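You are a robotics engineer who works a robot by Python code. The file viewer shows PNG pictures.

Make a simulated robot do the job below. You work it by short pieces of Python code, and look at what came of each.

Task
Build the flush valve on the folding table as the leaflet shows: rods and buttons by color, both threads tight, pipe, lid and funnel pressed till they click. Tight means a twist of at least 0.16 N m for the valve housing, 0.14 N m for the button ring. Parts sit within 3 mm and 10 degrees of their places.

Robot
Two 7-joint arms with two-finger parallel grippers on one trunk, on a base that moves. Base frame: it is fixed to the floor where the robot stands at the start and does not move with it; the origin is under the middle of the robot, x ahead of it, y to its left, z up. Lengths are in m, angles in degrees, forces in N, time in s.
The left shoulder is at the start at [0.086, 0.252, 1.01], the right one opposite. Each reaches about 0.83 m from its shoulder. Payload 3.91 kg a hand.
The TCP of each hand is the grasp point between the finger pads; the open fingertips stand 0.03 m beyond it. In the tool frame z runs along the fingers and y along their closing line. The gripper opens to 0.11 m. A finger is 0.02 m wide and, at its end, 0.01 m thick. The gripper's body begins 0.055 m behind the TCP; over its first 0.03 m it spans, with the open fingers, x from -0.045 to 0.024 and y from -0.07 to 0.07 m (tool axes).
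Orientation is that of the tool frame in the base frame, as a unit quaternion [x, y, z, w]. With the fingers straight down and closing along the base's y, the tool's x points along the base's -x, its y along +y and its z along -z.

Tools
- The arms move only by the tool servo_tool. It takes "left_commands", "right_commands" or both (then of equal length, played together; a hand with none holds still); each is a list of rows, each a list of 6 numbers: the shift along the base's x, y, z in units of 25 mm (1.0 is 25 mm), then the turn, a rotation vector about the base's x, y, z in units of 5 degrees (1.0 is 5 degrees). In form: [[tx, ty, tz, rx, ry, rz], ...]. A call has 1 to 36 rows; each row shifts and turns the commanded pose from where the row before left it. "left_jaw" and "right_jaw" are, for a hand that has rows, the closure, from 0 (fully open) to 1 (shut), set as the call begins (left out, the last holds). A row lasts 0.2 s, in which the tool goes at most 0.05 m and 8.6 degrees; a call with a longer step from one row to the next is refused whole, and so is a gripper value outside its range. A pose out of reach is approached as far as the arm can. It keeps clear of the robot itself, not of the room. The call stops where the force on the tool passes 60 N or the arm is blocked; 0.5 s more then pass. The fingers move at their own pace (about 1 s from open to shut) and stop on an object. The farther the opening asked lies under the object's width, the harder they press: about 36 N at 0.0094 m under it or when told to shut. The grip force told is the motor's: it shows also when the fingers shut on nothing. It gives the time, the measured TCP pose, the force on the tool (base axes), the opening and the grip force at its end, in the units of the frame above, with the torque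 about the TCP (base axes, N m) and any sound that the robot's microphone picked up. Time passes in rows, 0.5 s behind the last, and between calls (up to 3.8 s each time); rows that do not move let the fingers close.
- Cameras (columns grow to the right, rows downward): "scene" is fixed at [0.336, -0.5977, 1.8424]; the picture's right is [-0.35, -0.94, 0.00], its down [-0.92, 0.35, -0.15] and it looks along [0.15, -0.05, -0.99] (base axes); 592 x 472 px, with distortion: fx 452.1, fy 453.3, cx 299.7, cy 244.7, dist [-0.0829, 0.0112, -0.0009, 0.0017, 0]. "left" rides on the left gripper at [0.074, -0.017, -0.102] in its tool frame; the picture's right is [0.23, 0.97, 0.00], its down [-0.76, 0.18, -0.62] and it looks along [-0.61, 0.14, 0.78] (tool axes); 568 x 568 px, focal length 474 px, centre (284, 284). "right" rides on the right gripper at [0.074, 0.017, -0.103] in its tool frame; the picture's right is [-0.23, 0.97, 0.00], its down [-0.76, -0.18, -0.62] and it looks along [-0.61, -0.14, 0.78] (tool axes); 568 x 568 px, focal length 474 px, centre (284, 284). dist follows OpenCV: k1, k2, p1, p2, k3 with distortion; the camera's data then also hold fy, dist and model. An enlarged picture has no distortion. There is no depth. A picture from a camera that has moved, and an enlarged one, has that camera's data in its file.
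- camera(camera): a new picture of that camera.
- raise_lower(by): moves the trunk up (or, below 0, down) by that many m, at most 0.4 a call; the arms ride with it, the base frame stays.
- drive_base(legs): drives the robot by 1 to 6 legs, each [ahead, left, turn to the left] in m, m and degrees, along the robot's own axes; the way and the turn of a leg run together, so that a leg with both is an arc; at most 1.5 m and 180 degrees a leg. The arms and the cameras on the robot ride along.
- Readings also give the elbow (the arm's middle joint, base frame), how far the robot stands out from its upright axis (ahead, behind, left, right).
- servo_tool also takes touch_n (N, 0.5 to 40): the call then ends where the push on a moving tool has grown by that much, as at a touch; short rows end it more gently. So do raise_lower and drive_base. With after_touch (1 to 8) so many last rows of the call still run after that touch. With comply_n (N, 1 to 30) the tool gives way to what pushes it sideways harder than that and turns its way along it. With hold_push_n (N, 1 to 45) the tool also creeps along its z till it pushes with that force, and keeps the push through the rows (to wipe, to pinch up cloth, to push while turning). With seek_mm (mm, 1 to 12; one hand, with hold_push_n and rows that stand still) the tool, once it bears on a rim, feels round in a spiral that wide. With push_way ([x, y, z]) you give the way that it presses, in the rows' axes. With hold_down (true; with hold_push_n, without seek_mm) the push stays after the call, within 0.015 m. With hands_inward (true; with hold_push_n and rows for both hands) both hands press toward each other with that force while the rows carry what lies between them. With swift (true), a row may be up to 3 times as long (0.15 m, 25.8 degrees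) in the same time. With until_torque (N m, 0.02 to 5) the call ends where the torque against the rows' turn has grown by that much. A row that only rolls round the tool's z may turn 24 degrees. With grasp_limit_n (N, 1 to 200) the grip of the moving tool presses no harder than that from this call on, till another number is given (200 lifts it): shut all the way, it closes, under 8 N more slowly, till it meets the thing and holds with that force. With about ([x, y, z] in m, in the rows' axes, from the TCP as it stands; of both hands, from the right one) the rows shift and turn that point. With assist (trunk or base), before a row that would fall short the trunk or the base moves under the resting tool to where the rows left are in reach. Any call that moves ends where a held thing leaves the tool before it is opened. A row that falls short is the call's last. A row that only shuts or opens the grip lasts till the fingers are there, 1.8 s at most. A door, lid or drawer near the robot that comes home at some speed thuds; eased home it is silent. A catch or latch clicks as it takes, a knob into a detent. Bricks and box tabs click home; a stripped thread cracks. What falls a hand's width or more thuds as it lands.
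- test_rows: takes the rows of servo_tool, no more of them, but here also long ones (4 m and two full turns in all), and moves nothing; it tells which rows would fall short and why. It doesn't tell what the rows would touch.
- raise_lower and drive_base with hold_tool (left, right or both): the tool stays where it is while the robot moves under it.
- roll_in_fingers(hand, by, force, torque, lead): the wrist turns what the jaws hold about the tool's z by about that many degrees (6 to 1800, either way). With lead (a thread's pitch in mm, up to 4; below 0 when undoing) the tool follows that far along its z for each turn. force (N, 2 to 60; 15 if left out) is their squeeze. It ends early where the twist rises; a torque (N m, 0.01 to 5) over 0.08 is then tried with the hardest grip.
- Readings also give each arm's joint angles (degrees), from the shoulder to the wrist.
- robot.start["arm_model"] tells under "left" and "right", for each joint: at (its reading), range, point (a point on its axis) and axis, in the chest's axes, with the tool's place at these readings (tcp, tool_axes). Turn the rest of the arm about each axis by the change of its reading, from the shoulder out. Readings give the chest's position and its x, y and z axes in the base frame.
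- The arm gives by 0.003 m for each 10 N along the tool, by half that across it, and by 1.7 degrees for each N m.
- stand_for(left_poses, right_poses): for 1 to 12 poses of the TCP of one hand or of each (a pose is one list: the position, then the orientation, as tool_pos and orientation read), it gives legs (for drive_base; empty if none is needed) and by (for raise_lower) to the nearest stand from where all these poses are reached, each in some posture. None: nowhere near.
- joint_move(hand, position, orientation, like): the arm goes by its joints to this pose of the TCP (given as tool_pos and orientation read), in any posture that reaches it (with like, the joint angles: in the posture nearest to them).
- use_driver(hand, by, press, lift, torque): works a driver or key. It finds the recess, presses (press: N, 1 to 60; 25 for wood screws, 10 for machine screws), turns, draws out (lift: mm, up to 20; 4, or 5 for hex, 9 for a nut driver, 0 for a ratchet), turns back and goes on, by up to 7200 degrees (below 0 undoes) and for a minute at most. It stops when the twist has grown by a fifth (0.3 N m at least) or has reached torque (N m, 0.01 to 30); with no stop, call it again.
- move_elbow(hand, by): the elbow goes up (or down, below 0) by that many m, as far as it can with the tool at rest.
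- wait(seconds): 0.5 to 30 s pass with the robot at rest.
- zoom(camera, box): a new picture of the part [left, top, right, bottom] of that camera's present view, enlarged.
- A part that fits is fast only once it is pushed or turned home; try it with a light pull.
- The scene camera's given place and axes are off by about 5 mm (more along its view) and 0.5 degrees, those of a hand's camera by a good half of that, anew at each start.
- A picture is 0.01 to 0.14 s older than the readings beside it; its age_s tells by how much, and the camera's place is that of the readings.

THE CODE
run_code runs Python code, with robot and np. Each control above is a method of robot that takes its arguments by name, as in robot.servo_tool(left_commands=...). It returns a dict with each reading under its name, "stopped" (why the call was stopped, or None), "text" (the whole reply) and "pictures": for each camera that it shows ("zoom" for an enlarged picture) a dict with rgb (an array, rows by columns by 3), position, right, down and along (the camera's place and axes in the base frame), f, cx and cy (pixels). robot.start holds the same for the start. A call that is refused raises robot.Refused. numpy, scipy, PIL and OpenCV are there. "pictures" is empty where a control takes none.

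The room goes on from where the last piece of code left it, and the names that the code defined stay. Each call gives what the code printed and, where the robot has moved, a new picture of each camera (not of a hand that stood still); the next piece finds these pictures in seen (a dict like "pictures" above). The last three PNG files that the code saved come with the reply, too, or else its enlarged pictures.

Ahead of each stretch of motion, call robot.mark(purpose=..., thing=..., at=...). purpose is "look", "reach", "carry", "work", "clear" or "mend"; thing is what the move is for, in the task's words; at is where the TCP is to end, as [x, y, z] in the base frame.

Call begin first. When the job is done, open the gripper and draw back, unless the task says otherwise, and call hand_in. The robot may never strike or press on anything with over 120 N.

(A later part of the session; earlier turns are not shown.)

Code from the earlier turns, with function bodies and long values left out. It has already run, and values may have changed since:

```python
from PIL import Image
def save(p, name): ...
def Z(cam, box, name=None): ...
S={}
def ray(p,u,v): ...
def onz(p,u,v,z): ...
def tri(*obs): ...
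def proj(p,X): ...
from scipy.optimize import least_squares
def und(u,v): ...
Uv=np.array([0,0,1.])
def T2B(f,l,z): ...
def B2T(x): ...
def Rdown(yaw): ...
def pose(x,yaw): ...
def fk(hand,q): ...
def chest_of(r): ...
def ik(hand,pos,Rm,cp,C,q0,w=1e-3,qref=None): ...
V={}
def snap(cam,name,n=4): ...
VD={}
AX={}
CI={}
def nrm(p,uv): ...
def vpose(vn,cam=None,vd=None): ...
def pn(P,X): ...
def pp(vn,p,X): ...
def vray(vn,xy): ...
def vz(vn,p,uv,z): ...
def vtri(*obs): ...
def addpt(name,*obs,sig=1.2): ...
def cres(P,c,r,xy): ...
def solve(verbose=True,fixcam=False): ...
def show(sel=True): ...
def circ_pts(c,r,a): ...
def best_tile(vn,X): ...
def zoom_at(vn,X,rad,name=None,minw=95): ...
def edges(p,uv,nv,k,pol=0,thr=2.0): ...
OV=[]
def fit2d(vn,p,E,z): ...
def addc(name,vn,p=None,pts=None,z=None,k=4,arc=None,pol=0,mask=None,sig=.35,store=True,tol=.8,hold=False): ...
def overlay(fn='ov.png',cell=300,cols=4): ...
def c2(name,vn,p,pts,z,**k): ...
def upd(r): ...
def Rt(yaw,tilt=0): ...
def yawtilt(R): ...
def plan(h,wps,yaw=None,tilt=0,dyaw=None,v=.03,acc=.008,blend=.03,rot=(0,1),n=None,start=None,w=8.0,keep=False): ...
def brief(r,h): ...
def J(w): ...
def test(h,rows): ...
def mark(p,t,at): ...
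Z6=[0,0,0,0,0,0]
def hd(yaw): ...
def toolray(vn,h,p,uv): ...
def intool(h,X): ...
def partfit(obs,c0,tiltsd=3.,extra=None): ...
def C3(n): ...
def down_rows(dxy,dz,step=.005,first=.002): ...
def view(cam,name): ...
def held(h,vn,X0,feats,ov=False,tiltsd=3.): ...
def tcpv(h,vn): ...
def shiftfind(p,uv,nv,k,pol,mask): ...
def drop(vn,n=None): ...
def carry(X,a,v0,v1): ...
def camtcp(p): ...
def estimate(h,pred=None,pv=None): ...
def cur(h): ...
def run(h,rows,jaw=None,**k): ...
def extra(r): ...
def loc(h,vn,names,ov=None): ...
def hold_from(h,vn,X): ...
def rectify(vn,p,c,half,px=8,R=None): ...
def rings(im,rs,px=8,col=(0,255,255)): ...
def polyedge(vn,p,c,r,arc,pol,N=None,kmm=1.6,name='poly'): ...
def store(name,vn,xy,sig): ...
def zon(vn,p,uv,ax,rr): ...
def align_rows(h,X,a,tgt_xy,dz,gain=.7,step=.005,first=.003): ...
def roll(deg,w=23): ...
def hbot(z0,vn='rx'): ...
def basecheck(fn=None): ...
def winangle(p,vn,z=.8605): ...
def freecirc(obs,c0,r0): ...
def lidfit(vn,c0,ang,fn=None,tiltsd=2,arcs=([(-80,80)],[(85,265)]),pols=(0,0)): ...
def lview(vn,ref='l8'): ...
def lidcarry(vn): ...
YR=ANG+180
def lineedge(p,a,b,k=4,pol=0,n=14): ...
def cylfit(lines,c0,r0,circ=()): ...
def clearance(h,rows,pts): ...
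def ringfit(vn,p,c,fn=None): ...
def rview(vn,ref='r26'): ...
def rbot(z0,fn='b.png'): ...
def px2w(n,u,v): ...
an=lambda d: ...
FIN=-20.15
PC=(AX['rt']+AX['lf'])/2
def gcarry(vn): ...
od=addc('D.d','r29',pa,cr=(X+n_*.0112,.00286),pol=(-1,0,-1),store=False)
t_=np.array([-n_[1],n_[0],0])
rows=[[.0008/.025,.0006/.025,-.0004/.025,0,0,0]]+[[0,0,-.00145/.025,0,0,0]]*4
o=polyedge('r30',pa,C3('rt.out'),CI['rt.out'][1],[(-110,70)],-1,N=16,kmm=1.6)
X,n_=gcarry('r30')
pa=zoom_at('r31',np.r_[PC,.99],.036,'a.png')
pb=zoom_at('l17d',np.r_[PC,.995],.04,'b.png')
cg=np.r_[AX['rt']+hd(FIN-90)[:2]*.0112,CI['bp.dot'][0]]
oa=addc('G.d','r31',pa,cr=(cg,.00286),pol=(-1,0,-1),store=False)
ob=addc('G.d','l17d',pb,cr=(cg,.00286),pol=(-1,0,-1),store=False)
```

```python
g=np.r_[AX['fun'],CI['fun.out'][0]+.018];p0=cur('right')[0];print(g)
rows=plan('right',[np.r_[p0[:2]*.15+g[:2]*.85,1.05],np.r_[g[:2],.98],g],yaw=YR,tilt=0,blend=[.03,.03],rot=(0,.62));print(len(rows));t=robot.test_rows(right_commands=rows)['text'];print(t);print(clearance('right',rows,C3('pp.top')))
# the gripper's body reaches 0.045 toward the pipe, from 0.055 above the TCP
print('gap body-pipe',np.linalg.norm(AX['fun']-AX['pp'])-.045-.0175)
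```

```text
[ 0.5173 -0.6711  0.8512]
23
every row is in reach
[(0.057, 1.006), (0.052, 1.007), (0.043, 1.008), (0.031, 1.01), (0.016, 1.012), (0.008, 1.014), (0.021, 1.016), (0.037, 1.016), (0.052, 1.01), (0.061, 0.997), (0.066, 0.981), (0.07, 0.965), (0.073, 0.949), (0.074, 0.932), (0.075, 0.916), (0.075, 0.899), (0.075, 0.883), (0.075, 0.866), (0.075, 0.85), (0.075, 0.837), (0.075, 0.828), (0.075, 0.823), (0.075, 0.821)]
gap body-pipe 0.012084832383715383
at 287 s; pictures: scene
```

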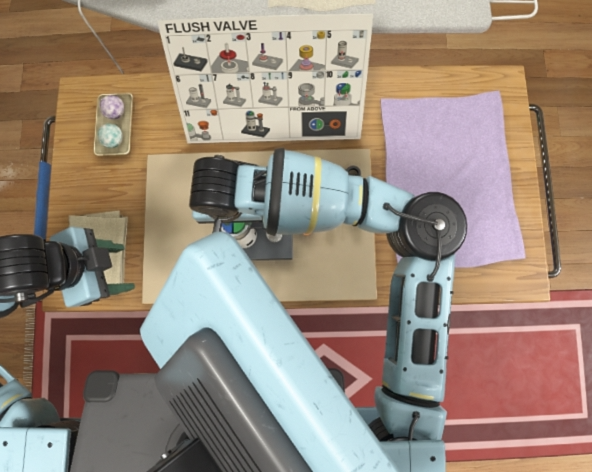

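```python
tz=Rt(YR,8).as_matrix()[:,2];g=C3('fun.out')-tz*.018;p0=cur('right')[0];print(g)
rows=plan('right',[np.r_[g[:2],1.05],g],yaw=YR,tilt=8,blend=[.05],rot=(0,.52));print(len(rows));t=robot.test_rows(right_commands=rows)['text'];print(t);print(clearance('right',rows,C3('pp.top')))
assert t.startswith('every')
mark('reach','funnel',g);r=run('right',rows,jaw=J(.06),grasp_limit_n=200)
view('right','r32');p1=zoom_at('r32',C3('fun.out')-[0,0,.006],.029,'a.png');addc('fun.out','r32',p1,pol=(-1,0,1),arc=[(80,280)],sig=.5);overlay();solve(['fun']);print(hold_from('right','r32',C3('fun.out')))
```

```text
[ 0.5165 -0.6734  0.851 ]
26
every row is in reach
[(0.057, 1.006), (0.053, 1.007), (0.046, 1.007), (0.036, 1.008), (0.023, 1.01), (0.011, 1.011), (0.011, 1.013), (0.024, 1.014), (0.039, 1.015), (0.053, 1.013), (0.066, 1.005), (0.074, 0.992), (0.077, 0.978), (0.077, 0.963), (0.077, 0.948), (0.077, 0.932), (0.077, 0.917), (0.077, 0.902), (0.077, 0.887), (0.077, 0.872), (0.077, 0.857), (0.077, 0.844), (0.077, 0.834), (0.077, 0.827), (0.077, 0.822), (0.077, 0.821)]
right t 292.9 pos [0.5162, -0.6746, 0.8502] yaw 69.7 tilt 7.9 F [0.0, 0.4, 0.7] T [0.0, 0.02, -0.02] w 0.0601 gf 0.0 q [97.2, 38.1, -88.8, 105.8, 77.2, -77.3, -22.1]
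   est [ 0.5162 -0.6744  0.8512]
rms 0.267 n 4151 it 2
scene [-4.88  6.53  2.82] [ 0.092 -0.334  0.918] +- [0.66 0.68 1.14] [0.038 0.037 0.042]
left [0.14 0.68 2.65] [ 0.01   0.14  -0.099] +- [0.26 0.6  0.71] [0.041 0.039 0.038]
right [-0.06 -1.34 -1.15] [ 0.213 -0.08  -0.27 ] +- [0.21 0.6  0.67] [0.03  0.036 0.037]
  high yel.out l1 0.8
  A fun [ 0.5173 -0.6711] [0.17 0.17] {'out': (0.8332, 40.04)}
[-0.0015  0.0001  0.0188]
at 293 s; pictures: scene, right, a.png, ov.png
```

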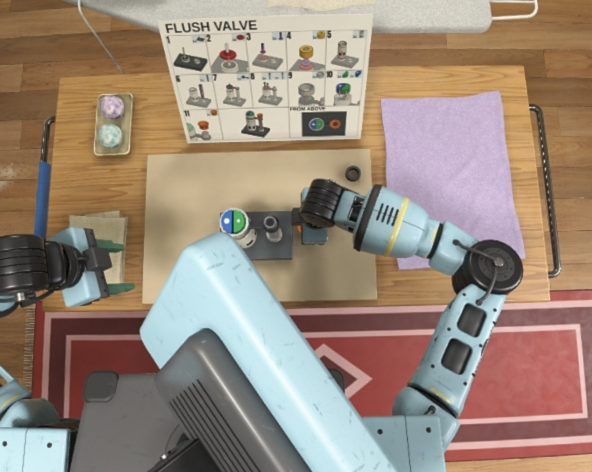

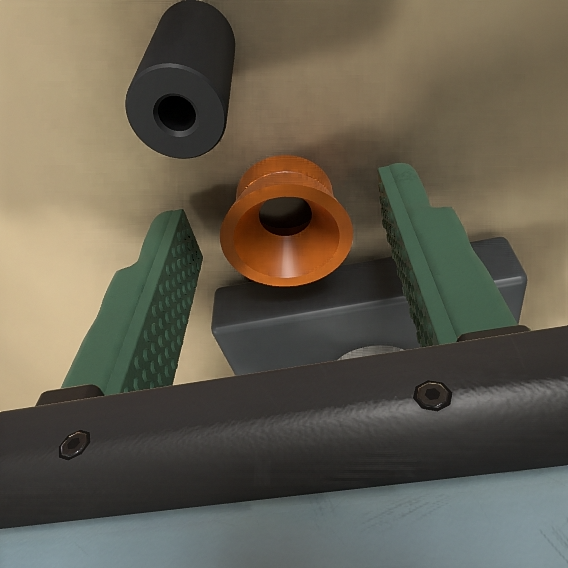

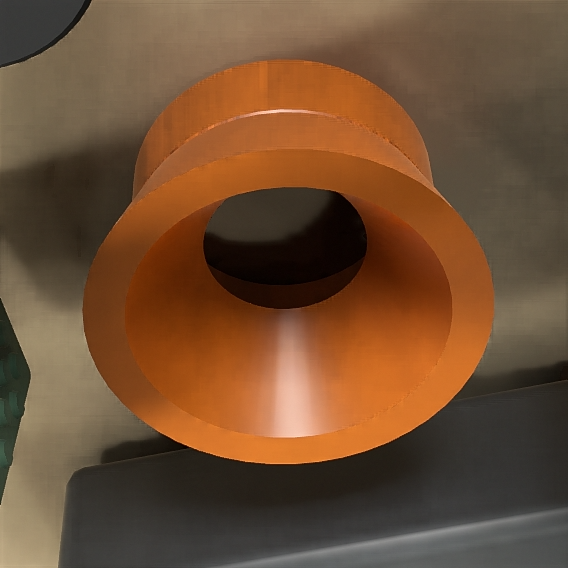

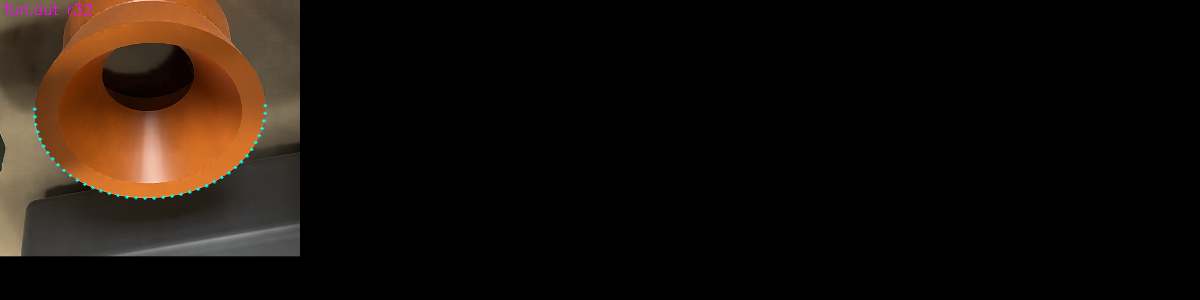

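```python
addc('fun.thr','r32',p1,[(203,242),(367,242),(286,309)],z=.822,pol=(1,0,0),arc=[(55,305)],k=3);addc('fun.bot','r32',p1,[(150,127),(280,59),(415,122)],z=.8125,pol=(-1,0,1),arc=[(-70,70)],k=3)
addc('fun.thr','s0',S['R3'],[(96,311),(145,311),(120,287),(120,335)],z=.822,pol=(1,0,0),k=2);overlay('a.png');solve(['fun'])
ZT=CI['fun.bot'][0]-.0003
FF=[(CI['fun.out'][0]-ZT,CI['fun.out'][1],.026,dict(pol=(-1,0,1),arc=[(110,235)])),(CI['fun.thr'][0]-ZT,CI['fun.thr'][1],.016,dict(pol=(1,0,-1),arc=[(55,305)])),(.0003,CI['fun.bot'][1],.022,dict(pol=(-1,0,1),arc=[(-70,70)]))]
r=run('right',[Z6],jaw=1,grasp_limit_n=200)
view('right','r33');XH,aH,_=held('right','r33',np.r_[AX['fun'],ZT],FF,ov=True);HOLD=hold_from('right','r33',XH);print(HOLD)
```

```text
rms 0.265 n 4225 it 2
scene [-4.87  6.5   2.83] [ 0.09  -0.334  0.918] +- [0.66 0.67 1.14] [0.038 0.037 0.042]
left [0.14 0.68 2.65] [ 0.009  0.14  -0.099] +- [0.26 0.6  0.71] [0.041 0.039 0.038]
right [-0.06 -1.34 -1.14] [ 0.213 -0.081 -0.27 ] +- [0.21 0.6  0.67] [0.03  0.035 0.037]
  high yel.out l1 0.81
  A fun [ 0.5174 -0.6711] [0.17 0.17] {'out': (0.8332, 40.04), 'thr': (0.821, 16.96), 'bot': (0.8114, 32.22)}
right t 294.1 pos [0.5162, -0.6746, 0.8502] yaw 69.7 tilt 7.9 F [-0.5, 0.3, 0.3] T [-0.01, 0.0, 0.0] w 0.0377 gf 35.3 q [97.2, 38.1, -88.8, 105.8, 77.2, -77.3, -22.1]
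   >> left_mean force: [-0.04, 0.09, -0.18]
   >> right_mean force: [0.04, 0.11, 0.31]
   est [ 0.5161 -0.6747  0.8512]
part [ 0.5175 -0.6719  0.8119] lean deg [-0.27  0.12] rms 0.15 sd [0.06 0.09 0.09] [0.38 0.35]
[ 0.0016 -0.0005  0.0405]
at 294 s; pictures: scene, right, a.png, ov.png
```

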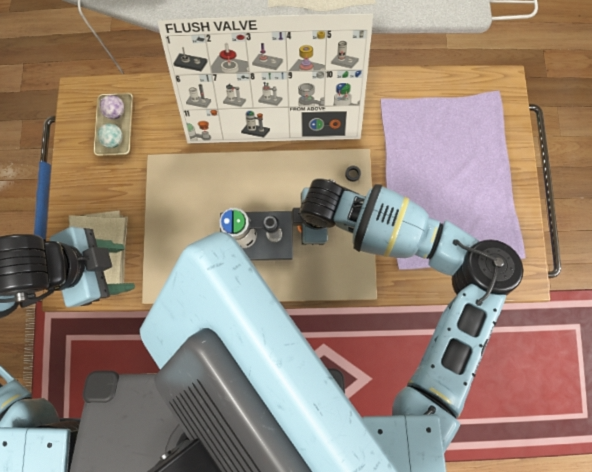

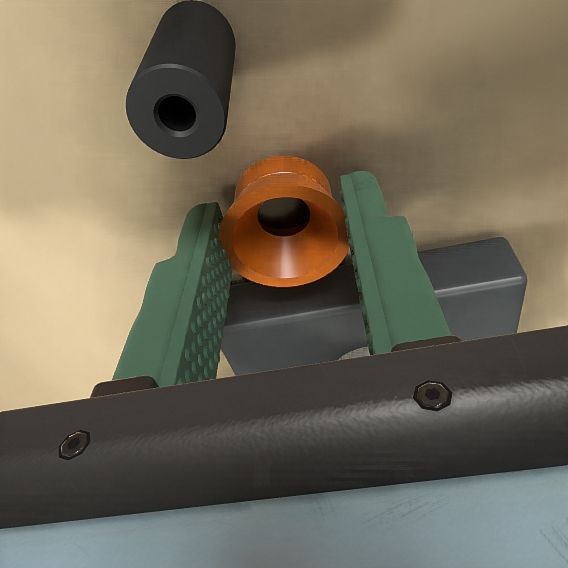

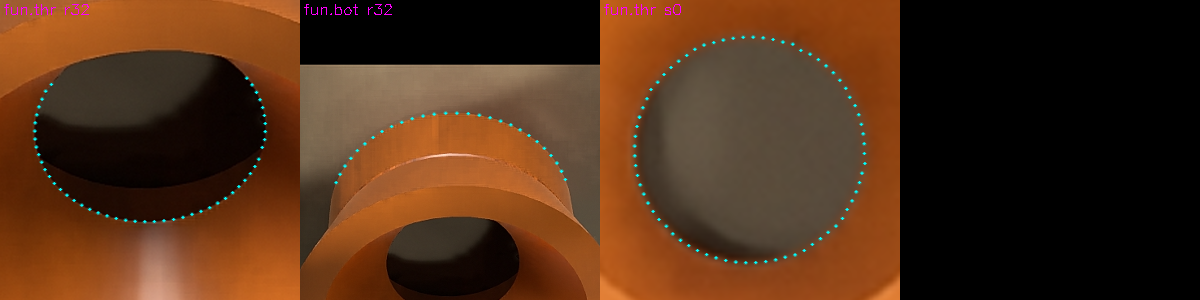

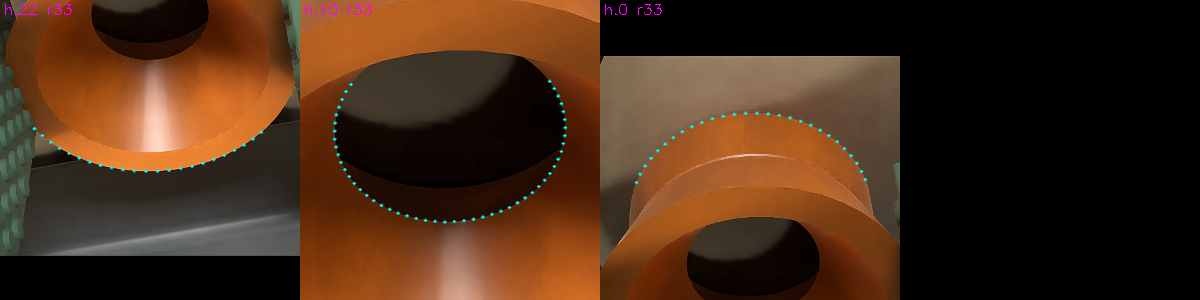

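```python
estimate('right',camtcp(V['r32']['full'])+VD['r32'][:3],.1)
tgt=np.r_[AX['pp'],.984]-cur('right')[1].apply(HOLD);p0=cur('right')[0]
rows=plan('right',[np.r_[p0[:2],tgt[2]+.017],tgt+[0,0,.017],tgt],keep=True,blend=[.035,.012],v=.024,acc=.005);print(len(rows));t=robot.test_rows(right_commands=rows)['text'];print(t)
assert t.startswith('every')
mark('carry','funnel onto the pipe',tgt-[0,0,.016]);r=run('right',rows)
view('right','r34');X0,a0=carry(XH,aH,'r33','r34');print(X0,np.degrees(a0[:2]))
pa=zoom_at('r34',np.r_[AX['pp'],.98],.03,'a.png');lview('l17e','l17');pb=zoom_at('l17e',np.r_[AX['pp'],.985],.04,'b.png')
```

```text
20
every row is in reach
right t 298.5 pos [0.5236, -0.5991, 1.0232] yaw 69.7 tilt 7.9 F [0.6, 1.1, 0.2] T [-0.03, 0.0, 0.01] w 0.0377 gf 35.8 q [113.8, 27.8, -79.5, 108.2, 93.7, -92.0, -9.3]
   est [ 0.5235 -0.5995  1.0233]
[ 0.5258 -0.5949  0.9817] [-0.3157  0.0519]
at 299 s; pictures: scene, right, a.png, b.png
```

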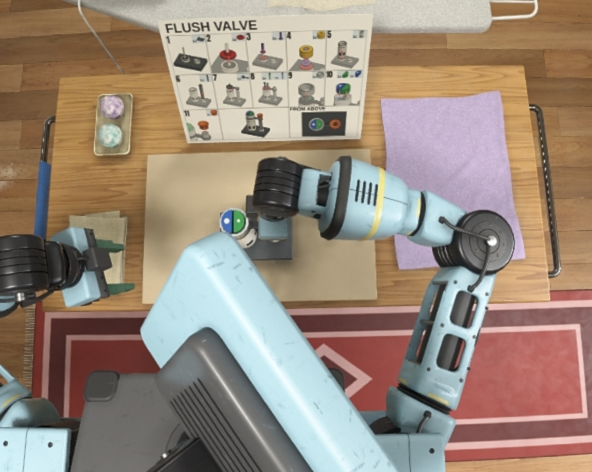

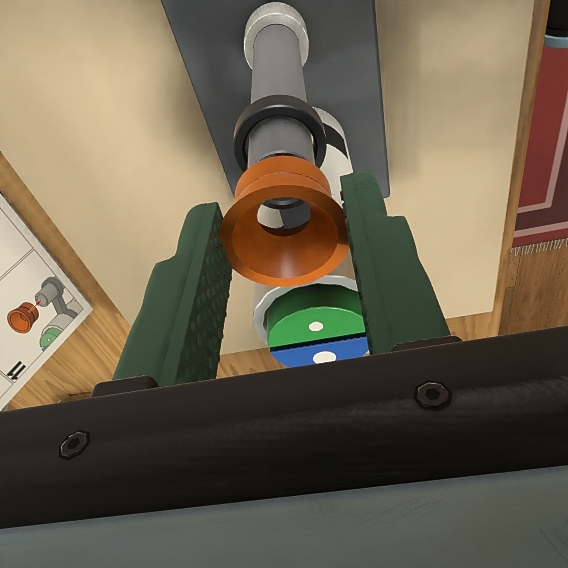

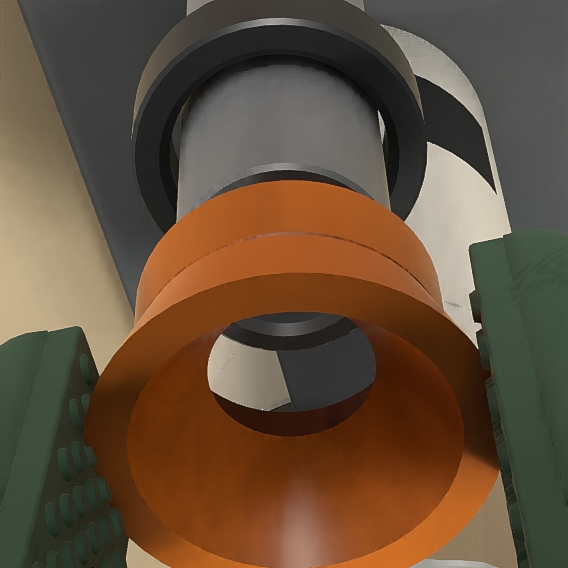

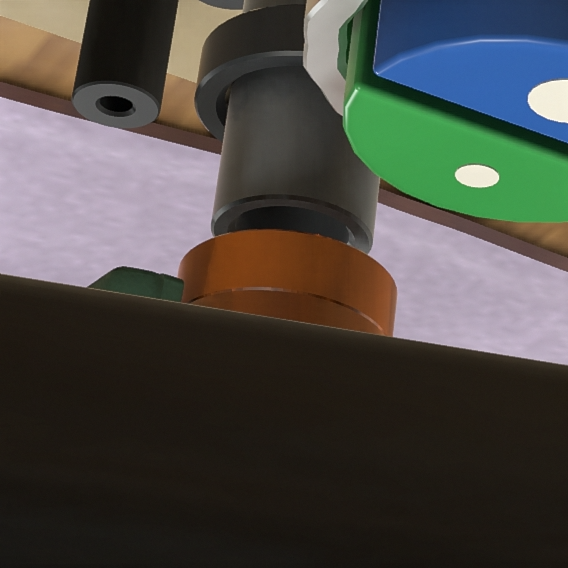

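```python
AX['gp']=cg[:2].copy();CI['gp.dot']=np.array([cg[2],.00286])
addc('gp.dot','l17e',pb,pol=(-1,0,-1));addc('gp.dot','r34',zoom_at('r34',cg,.012),pol=(-1,0,-1),mm=3,sig=.6);addc('bp.dot','l17e',zoom_at('l17e',C3('bp.dot'),.035),pol=-1);addc('hm.bot','l17e',zoom_at('l17e',C3('hm.bot'),.04),arc=[(-75,75)],pol=-1)
addc('sock.out','r34',zoom_at('r34',C3('sock.out'),.024),pol=-1,arc=[(-110,110)],mm=3);addc('pp.top','r34',pa,[(225,335),(285,351),(350,333)],arc=[(150,212)],pol=1,k=3,sig=.6)
solve(['gp','bp','pp']);print(VD['r34']);X0,a0=carry(XH,aH,'r33','r34');print(X0,np.degrees(a0[:2]))
ol=addc('F.b','l17e',pb,cr=(X0+[0,0,.0003],CI['fun.bot'][1]),pol=(-1,0,1),arc=[(-80,80)],store=False);overlay('a.png',cols=7,cell=180)
X,a,obs=held('right','r34',X0,FF)
X,a=partfit(obs+[('l17e',ol[2],.0003,CI['fun.bot'][1])],X0);print((AX['pp']-X[:2])*1e3)
```

```text
rms 0.268 n 4382 it 3
scene [-4.8   6.38  2.96] [ 0.08  -0.34   0.924] +- [0.65 0.66 1.13] [0.037 0.036 0.042]
left [0.14 0.62 2.77] [ 0.017  0.129 -0.099] +- [0.26 0.59 0.7 ] [0.041 0.038 0.038]
right [-0.03 -1.42 -1.06] [ 0.223 -0.086 -0.265] +- [0.21 0.59 0.66] [0.029 0.035 0.036]
  high yel.out l1 0.81
  A pp [ 0.5247 -0.5969] [0.15 0.16] {'top': (0.9759, 23.66)}
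  A bp [ 0.5535 -0.5201] [0.16 0.17] {'dot': (0.9933, 10.14)}
  A gp [ 0.5454 -0.5413] [0.17 0.22] {'dot': (0.9934, 5.73)}
[-0.0003 -0.0006  0.0017 -0.0009 -0.0002  0.0001]
[ 0.5255 -0.5956  0.9834] [-0.3262  0.1009]
part [ 0.5255 -0.5955  0.9831] lean deg [-0.38 -0.11] rms 0.22 sd [0.06 0.09 0.09] [0.38 0.34]
part [ 0.5252 -0.596   0.9838] lean deg [0.39 0.61] rms 0.65 sd [0.05 0.07 0.06] [0.34 0.29]
[-0.4064 -0.8598]
at 299 s; pictures: a.png
```

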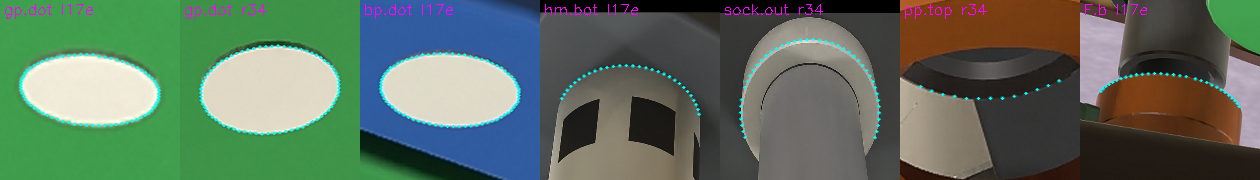

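```python
estimate('right',camtcp(V['r34']['full'])+VD['r34'][:3],.1);HOLD=hold_from('right','r34',X0)
rows=[[-.00055/.025,-.0011/.025,-.001/.025,0,0,0]]+[[0,0,-.09,0,0,0]]*9
r=run('right',rows,touch_n=8)
print('funnel bottom',(cur('right')[0]+cur('right')[1].apply(HOLD)))
def fbot(z0,fn='b.png'):
    lview('lx','l17e');p=zoom_at('lx',np.r_[AX['pp'],.975],.04,fn);o=addc('F.b','lx',p,cr=(np.r_[AX['pp'],z0+.0003],CI['fun.bot'][1]),pol=(-1,0,1),arc=[(10,85)],store=False);OV.clear()
    z=least_squares(lambda z:cres(vpose('lx'),np.r_[AX['pp'],z[0]],CI['fun.bot'][1],o[2])*450,[z0],x_scale=1e-3).x[0];print('funnel bottom seen',round(z-.0003,4));return z-.0003
zf=fbot((cur('right')[0]+cur('right')[1].apply(HOLD))[2])
```

```text
right t 301.4 pos [0.5228, -0.6003, 1.0065] yaw 69.7 tilt 8.0 F [-0.2, -0.1, -0.1] T [0.03, -0.01, 0.01] w 0.0372 gf 36.2 q [112.0, 28.3, -80.4, 108.7, 91.8, -90.8, -9.6]
   >> heard: snap, pop
   >> stopped in row 10 (right hand): the force on the tool changed by as much as was asked; the commanded pose now lies on the row's line, as far along as the tool got
   est [ 0.5227 -0.5999  1.0064]
funnel bottom [ 0.5246 -0.5962  0.9659]
funnel bottom seen 0.9668
at 301 s; pictures: scene, right, b.png
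```

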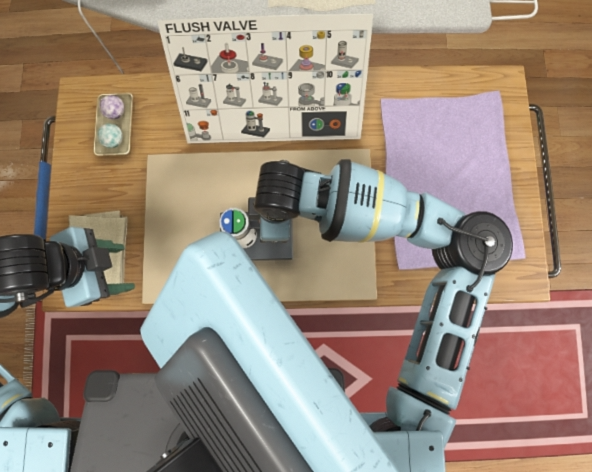

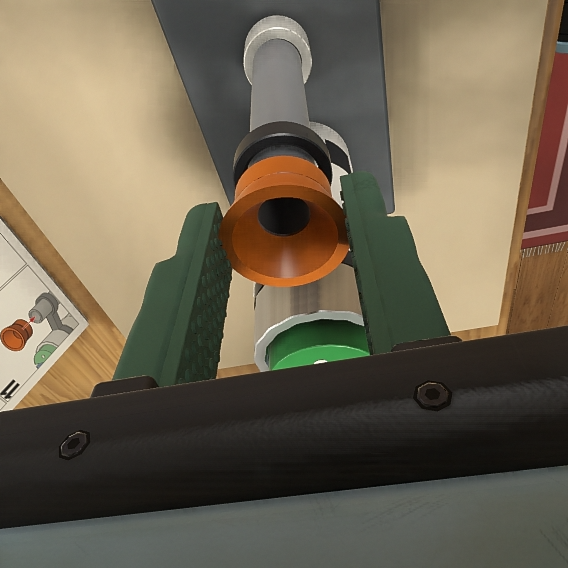

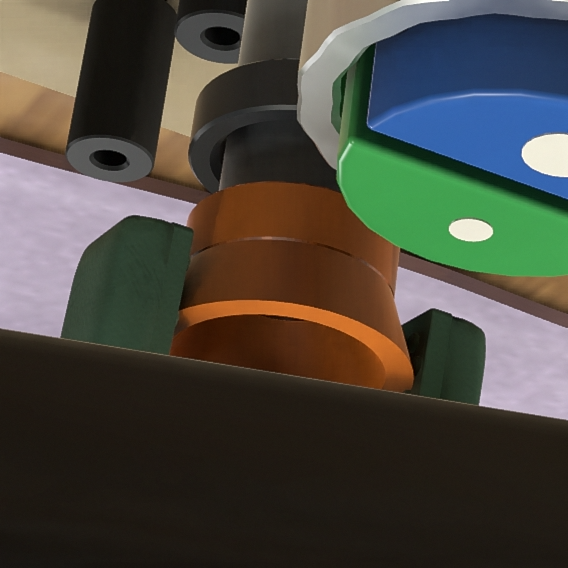

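```python
mark('work','press the funnel till it clicks',cur('right')[0]-[0,0,.001])
r=run('right',[[0,0,-.05,0,0,0]]*6+[Z6]*2)
zf=fbot(zf)
```

```text
right t 303.0 pos [0.5243, -0.5992, 1.0063] yaw 69.5 tilt 8.1 F [-0.9, -0.9, 12.5] T [0.04, 0.03, -0.04] w 0.0372 gf 35.5 q [111.8, 28.3, -80.2, 108.7, 91.6, -90.7, -9.5]
   >> left_mean force: [-0.18, 0.21, 0.25]
   >> right_mean force: [-0.58, -0.9, 13.03]
   >> heard: snap
   est [ 0.5235 -0.5995  1.0059]
funnel bottom seen 0.9661
at 303 s; pictures: scene, b.png
```

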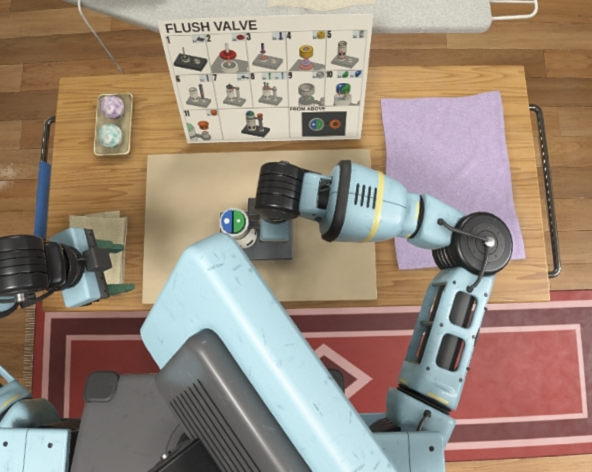

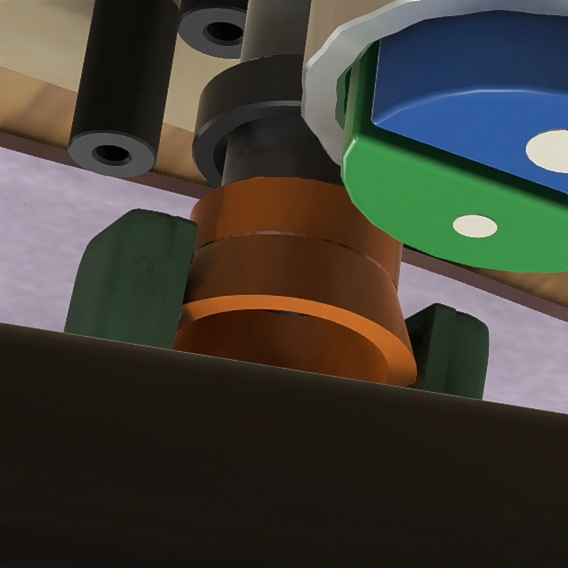

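```python
mark('work','light pull on the funnel',cur('right')[0])
r=run('right',[[0,0,x/25,0,0,0] for x in(1.2,1.4,1.,.6)]+[Z6]*3)
f=r['right_mean force'][2];k=(13.0-f)/4.2;up=min(1.8,(f+1.2)/max(k,2.4));print(f,k,up)
if up>.1: r=run('right',[[0,0,up/3/25,0,0,0]]*3+[Z6]*3)
```

```text
right t 304.5 pos [0.5243, -0.5995, 1.0063] yaw 69.6 tilt 8.1 F [0.2, 1.3, 5.5] T [0.04, -0.07, -0.01] w 0.0372 gf 35.7 q [111.8, 28.4, -80.2, 108.9, 91.6, -90.6, -9.5]
   >> left_mean force: [0.18, -0.27, -0.22]
   >> right_mean force: [0.52, 1.71, 5.62]
   est [ 0.5235 -0.5998  1.006 ]
5.62 1.7571428571428571 1.8
right t 305.8 pos [0.5224, -0.6014, 1.0053] yaw 69.6 tilt 8.1 F [0.3, 0.3, 1.4] T [-0.01, -0.05, 0.01] w 0.0372 gf 35.8 q [111.8, 28.4, -80.2, 108.8, 91.7, -90.8, -9.6]
   >> left_mean force: [0.42, 0.12, 0.03]
   >> right_mean force: [0.62, 0.27, 0.93]
   >> heard: pop
   est [ 0.5232 -0.6006  1.0065]
at 306 s; pictures: scene
```

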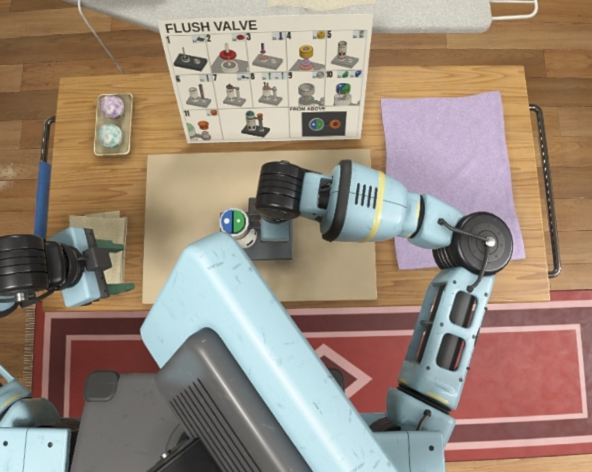

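```python
prevx=V['lx']['tiles'][0];V['lxp']=V['lx'];VD['lxp']=VD['lx']
lview('lx','l17e');pn_=zoom_at('lx',np.r_[AX['pp'],.975],.04)
def pipe_off(vn,p):
    og=addc('g.d',vn,p,cr=(C3('gp.dot'),.00286),pol=(-1,0,-1),store=False);sh=og[0]-C3('gp.dot')
    o=vpose(vn)[0];e=AX['pp']-o[:2];e/=np.linalg.norm(e);t=np.array([e[1],-e[0]]);out=[]
    for z0,z1,rr in((.959,.966,.012),(.968,.974,.0161)):
        if vn=='l17e' and rr>.013: continue
        a=pp(vn,p,np.r_[AX['pp']+t*rr,z0]+sh);b=pp(vn,p,np.r_[AX['pp']+t*rr,z1]+sh)
        if rr<.013: b=a+(b-a)*.45
        xy=lineedge(p,a-.5,b-.5,k=9);R=vpose(vn)[1];d=np.c_[xy,np.ones(len(xy))]@R.T;n=np.cross(d,Uv);n/=np.linalg.norm(n,axis=1)[:,None];out.append(np.median(np.abs(n@(np.r_[AX['pp'],z0]+sh-o))-rr)*1e3)
    return np.round(out,2)
print(pipe_off('l17e',pb),pipe_off('lxp',prevx),pipe_off('lx',pn_));OV.clear()
Image.fromarray(np.hstack([prevx['rgb'],pn_['rgb']])).save('a.png')
view('right','r35');p1=zoom_at('r35',C3('sock.out'),.024);p2=zoom_at('r35',np.r_[AX['pp'],.975],.03);p0_=[t for t in V['r34']['tiles']][2]
Image.fromarray(np.hstack([p0_['rgb'],p1['rgb']])).save('b.png');save(p2,'c.png')
X,a,_=held('right','r35',carry(XH,aH,'r33','r35')[0],FF);print(carry(XH,aH,'r33','r35'))
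```

```text
[0.03] [-0.04 -1.3 ] [ 0.33 -1.21]
part [ 0.5252 -0.5973  0.9654] lean deg [ 0.27 -0.27] rms 0.18 sd [0.07 0.09 0.09] [0.38 0.36]
(array([ 0.5255, -0.5973,  0.9654]), array([-0.0063, -0.0035,  1.    ]))
at 306 s; pictures: a.png, b.png, c.png
```

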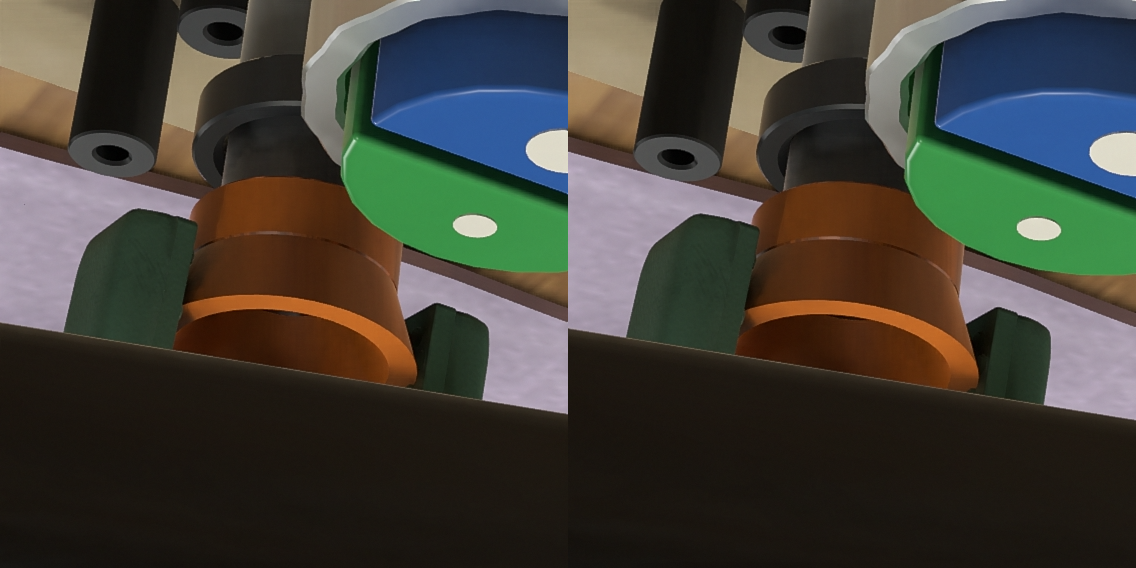

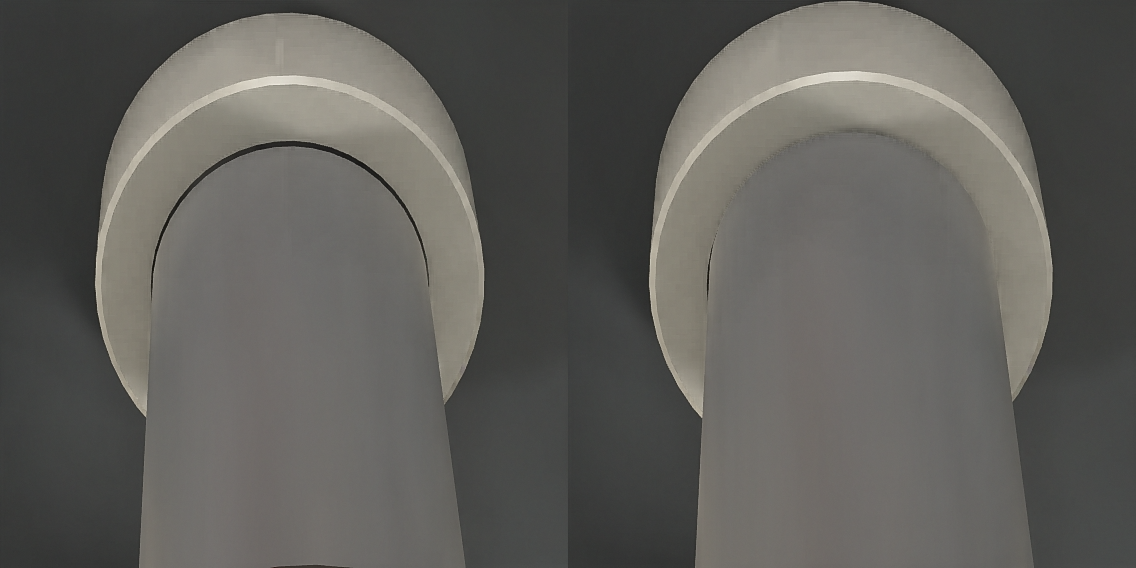

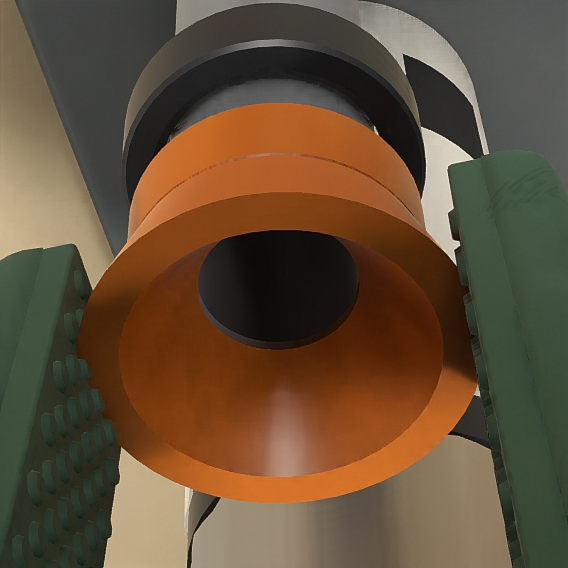

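```python
mark('mend','press pipe and funnel till they click',cur('right')[0]-[0,0,.001])
r=run('right',[[0,0,-.05,0,0,0]]*5+[Z6]*2)
view('right','r36');p1=zoom_at('r36',C3('sock.out'),.024,'b.png');lview('lx','l17e');pn_=zoom_at('lx',np.r_[AX['pp'],.975],.04);print(pipe_off('lx',pn_));OV.clear()
```

```text
right t 307.3 pos [0.522, -0.6005, 1.0056] yaw 69.6 tilt 8.3 F [0.1, 1.0, 15.1] T [0.08, 0.02, -0.09] w 0.0372 gf 36.0 q [111.7, 28.4, -80.1, 108.8, 91.5, -90.6, -9.6]
   >> left_mean force: [-0.09, 0.09, -0.33]
   >> right_mean force: [0.41, 1.24, 14.52]
   >> heard: snap
   est [ 0.5229 -0.5996  1.006 ]
[ 0.18 -1.21]
at 307 s; pictures: scene, b.png
```

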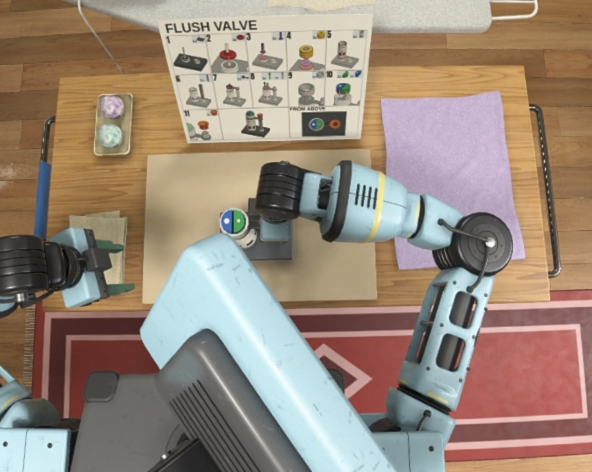

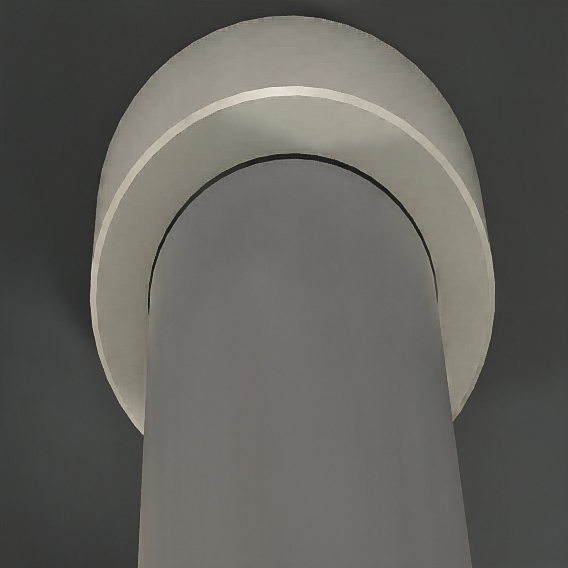

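```python
mark('clear','funnel',cur('right')[0])
r=run('right',[Z6],jaw=J(.062))
view('right','r37');p1=zoom_at('r37',C3('sock.out'),.024,'b.png');lview('lx','l17e');pn_=zoom_at('lx',np.r_[AX['pp'],.975],.04,'c.png');print(pipe_off('lx',pn_));OV.clear()
p2=zoom_at('r37',np.r_[AX['pp'],.975],.03,'a.png')
addc('sock.out','r37',p1,pol=-1,arc=[(-110,110)],mm=3);OV.clear();solve(False)
X,a,_=held('right','r37',np.r_[AX['pp'],.966],FF);print(AX['pp'],CI['pp.top'])
```

```text
right t 308.4 pos [0.5239, -0.6003, 1.0056] yaw 69.4 tilt 8.4 F [-0.5, 0.3, -0.8] T [-0.02, 0.01, -0.02] w 0.0619 gf 0.0 q [111.6, 28.4, -80.0, 108.7, 91.6, -90.8, -9.6]
   >> left_mean force: [-0.33, -0.06, 0.17]
   >> right_mean force: [-0.18, 0.1, -0.06]
   est [ 0.5236 -0.6002  1.0061]
[-0.31 -0.75]
rms 0.267 n 4412 it 2
scene [-4.81  6.39  2.96] [ 0.081 -0.34   0.925] +- [0.65 0.66 1.13] [0.037 0.036 0.042]
left [0.15 0.62 2.77] [ 0.017  0.129 -0.098] +- [0.26 0.59 0.7 ] [0.041 0.038 0.038]
right [-0.01 -1.43 -1.04] [ 0.222 -0.086 -0.264] +- [0.21 0.59 0.66] [0.029 0.035 0.036]
  high yel.out l1 0.81
part [ 0.5257 -0.5965  0.9657] lean deg [ 0.01 -0.1 ] rms 0.18 sd [0.06 0.09 0.09] [0.37 0.32]
[ 0.5248 -0.5969] [0.9759 0.0118]
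at 308 s; pictures: scene, right, b.png, c.png, a.png
```

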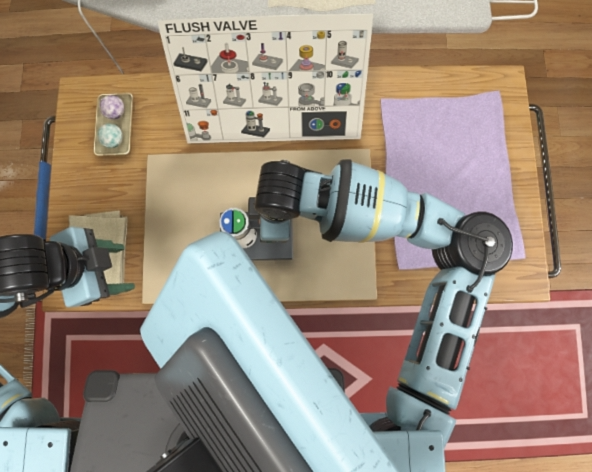

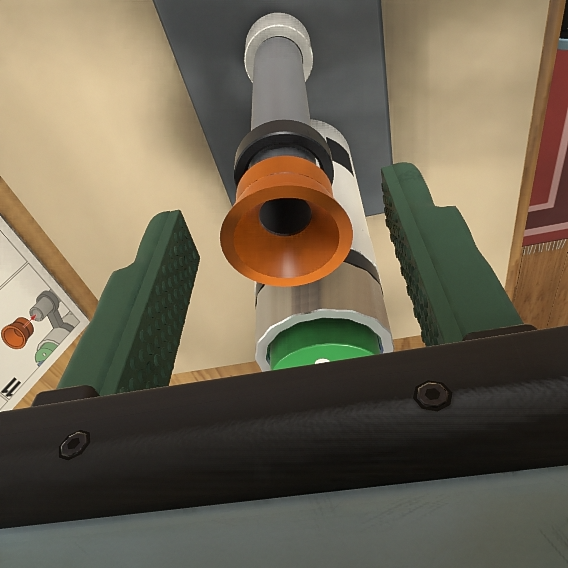

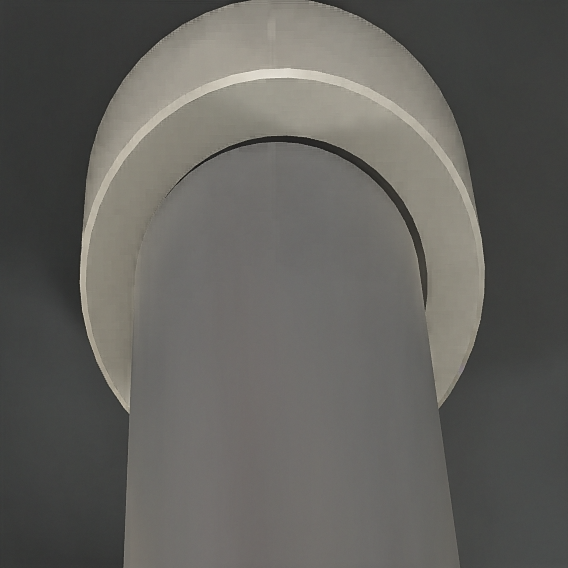

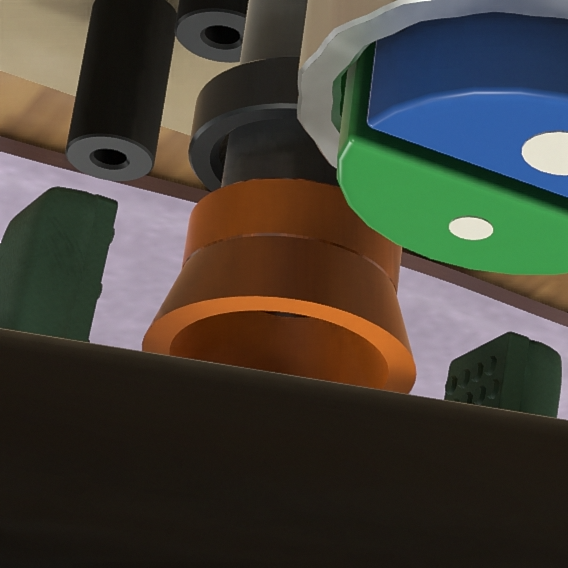

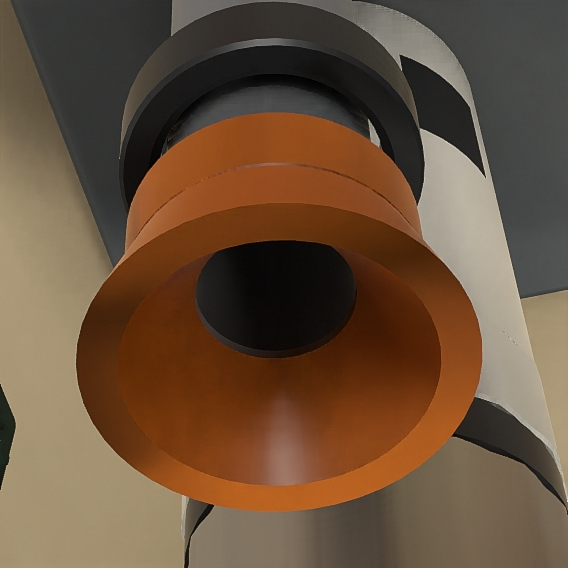

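```python
print(r['text'])
r=upd(robot.wait(seconds=0.5));print(r['text'])
view('right','r38');p1=zoom_at('r38',C3('sock.out'),.024,'b.png')
```

```text
clock: 308.4
left_tool_pos: [0.5214, -0.3234, 1.0999]
left_orientation: [0.719, 0.68, -0.107, 0.1]
left_ft_force: [-1.2, -0.3, 0.2]
left_mean force: [-0.33, -0.06, 0.17]
left_torque: [-0.01, 0.01, -0.01]
left_gripper_width: 0.06
left_grasp_force: 0.1
left_joint angles: [107.7, 57.1, -54.1, 135.2, -72.9, 96.9, -172.4]
left_elbow: [0.5509, 0.0081, 1.1523]
right_tool_pos: [0.5239, -0.6003, 1.0056]
right_orientation: [-0.568, 0.82, 0.042, 0.06]
right_ft_force: [-0.5, 0.3, -0.8]
right_mean force: [-0.18, 0.1, -0.06]
right_torque: [-0.02, 0.01, -0.02]
right_gripper_width: 0.0619
right_grasp_force: 0.0
right_joint angles: [111.6, 28.4, -80.0, 108.7, 91.6, -90.8, -9.6]
right_elbow: [0.3378, -0.8726, 1.1461]
right joints allow a turn about the tool's z of: [180.0, -160.0]
trunk travel left (down, up): [-0.419, 0.095]
robot x, y, heading: [0.1258, -0.3862, -20.3]
stands out: [0.503, 0.283, 0.592, 0.449]
chest position: [0.1644, -0.4005, 1.1655]
chest axes: [[0.8516, -0.3156, -0.4186], [0.3476, 0.9377, 0.0], [0.3925, -0.1455, 0.9082]]
clock: 309.0
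left_tool_pos: [0.5214, -0.3234, 1.0998]
left_orientation: [0.719, 0.68, -0.107, 0.1]
left_ft_force: [-0.3, 0.1, -0.2]
left_mean force: [-0.16, -0.02, -0.74]
left_torque: [-0.01, -0.02, 0.0]
left_gripper_width: 0.06
left_grasp_force: 0.0
left_joint angles: [107.6, 57.1, -54.1, 135.2, -72.9, 96.9, -172.4]
left_elbow: [0.5509, 0.0081, 1.1523]
right_tool_pos: [0.5239, -0.6002, 1.0056]
right_orientation: [-0.568, 0.82, 0.042, 0.06]
right_ft_force: [-0.8, 0.4, 0.5]
right_mean force: [-0.21, 0.05, 0.18]
right_torque: [0.0, 0.01, -0.05]
right_gripper_width: 0.0619
right_grasp_force: 0.1
right_joint angles: [111.6, 28.4, -80.0, 108.7, 91.5, -90.8, -9.6]
right_elbow: [0.3378, -0.8726, 1.1461]
trunk travel left (down, up): [-0.419, 0.095]
robot x, y, heading: [0.1258, -0.3862, -20.3]
stands out: [0.503, 0.283, 0.592, 0.449]
chest position: [0.1645, -0.4005, 1.1655]
chest axes: [[0.8516, -0.3156, -0.4186], [0.3476, 0.9377, 0.0], [0.3925, -0.1455, 0.9082]]
at 309 s; pictures: scene, b.png
```

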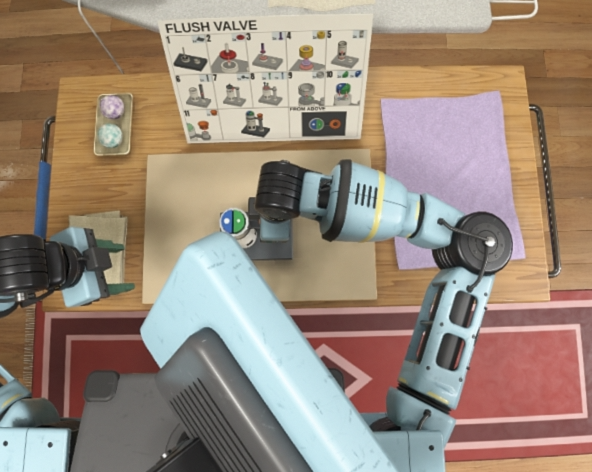

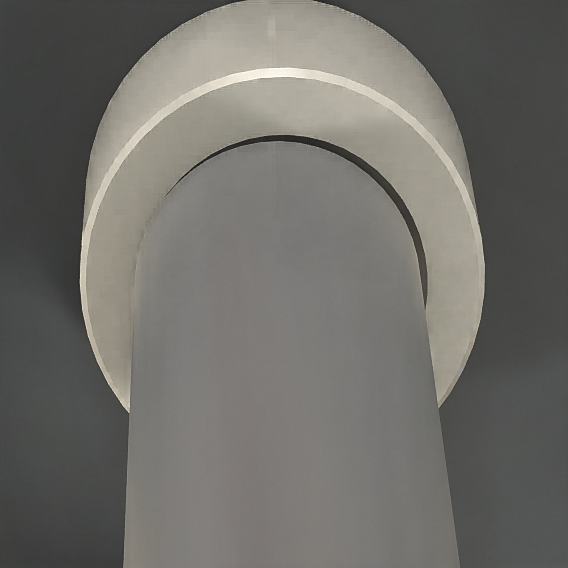

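```python
def conc(vn,p,fn=None):
    o=vpose(vn)[0];e=AX['pp']-o[:2];e/=np.linalg.norm(e);t=np.array([e[1],-e[0]])
    th=addc('c.thr',vn,p,cr=(np.r_[AX['pp'],.9757],CI['fun.thr'][1]),pol=(1,0,-1),arc=[(70,290)],store=False)
    pi=addc('c.in',vn,p,cr=(th[0]-[0,0,.0008],CI['fun.thr'][1]),pol=(0,1,1),arc=[(115,245)],store=False,free=True,k=int(p['f']/330),thr=.4)
    print(vn,'funnel vs pipe: across %.2f along %.2f, D %.2f'%((th[0][:2]-pi[0][:2])@t*1e3,(th[0][:2]-pi[0][:2])@e*1e3,pi[1]*2e3))
def pipeconc(vn,p):
    s=addc('c.s',vn,p,cr=(C3('sock.out'),CI['sock.out'][1]),pol=-1,arc=[(-110,110)],mm=3,store=False);o,R=vpose(vn);e=s[0][:2]-o[:2];dd=np.linalg.norm(e);e/=dd;t=np.array([e[1],-e[0]]);out=[]
    for sg in(1,-1):
        q=s[0][:2]+sg*t*.012*np.sqrt(1-(.012/dd)**2)-e*.012**2/dd
        xy=lineedge(p,pp(vn,p,np.r_[q,.866])-.5,pp(vn,p,np.r_[q,.878])-.5,k=10);d=np.c_[xy,np.ones(len(xy))]@R.T;n=np.cross(d,Uv);n/=np.linalg.norm(n,axis=1)[:,None];out.append(np.median(np.abs(n@(s[0]-o))))
    print(vn,'pipe vs socket across %.2f'%((out[0]-out[1])/2*1e3))
conc('r35',V['r35']['tiles'][1]);conc('r37',V['r37']['tiles'][1]);conc('r38',zoom_at('r38',np.r_[AX['pp'],.9757],.012))
overlay(cols=6,cell=220)
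pipeconc('r34',p0_);pipeconc('r35',V['r35']['tiles'][0]);pipeconc('r36',V['r36']['tiles'][0]);pipeconc('r37',V['r37']['tiles'][0]);OV.clear()
print(hold_from('right','r37',np.r_[AX['sock'],.9878]),hold_from('right','r37',X+[0,0,.022]))
```

```text
r35 funnel vs pipe: across 0.12 along 0.51, D 17.16
r37 funnel vs pipe: across 0.03 along 0.40, D 16.97
r38 funnel vs pipe: across 0.02 along 0.40, D 17.00
r34 pipe vs socket across 0.02
r35 pipe vs socket across -0.02
r36 pipe vs socket across -0.00
r37 pipe vs socket across 0.47
[-0.0012  0.0009  0.019 ] [-0.0017  0.0002  0.0192]
at 309 s; pictures: ov.png
```

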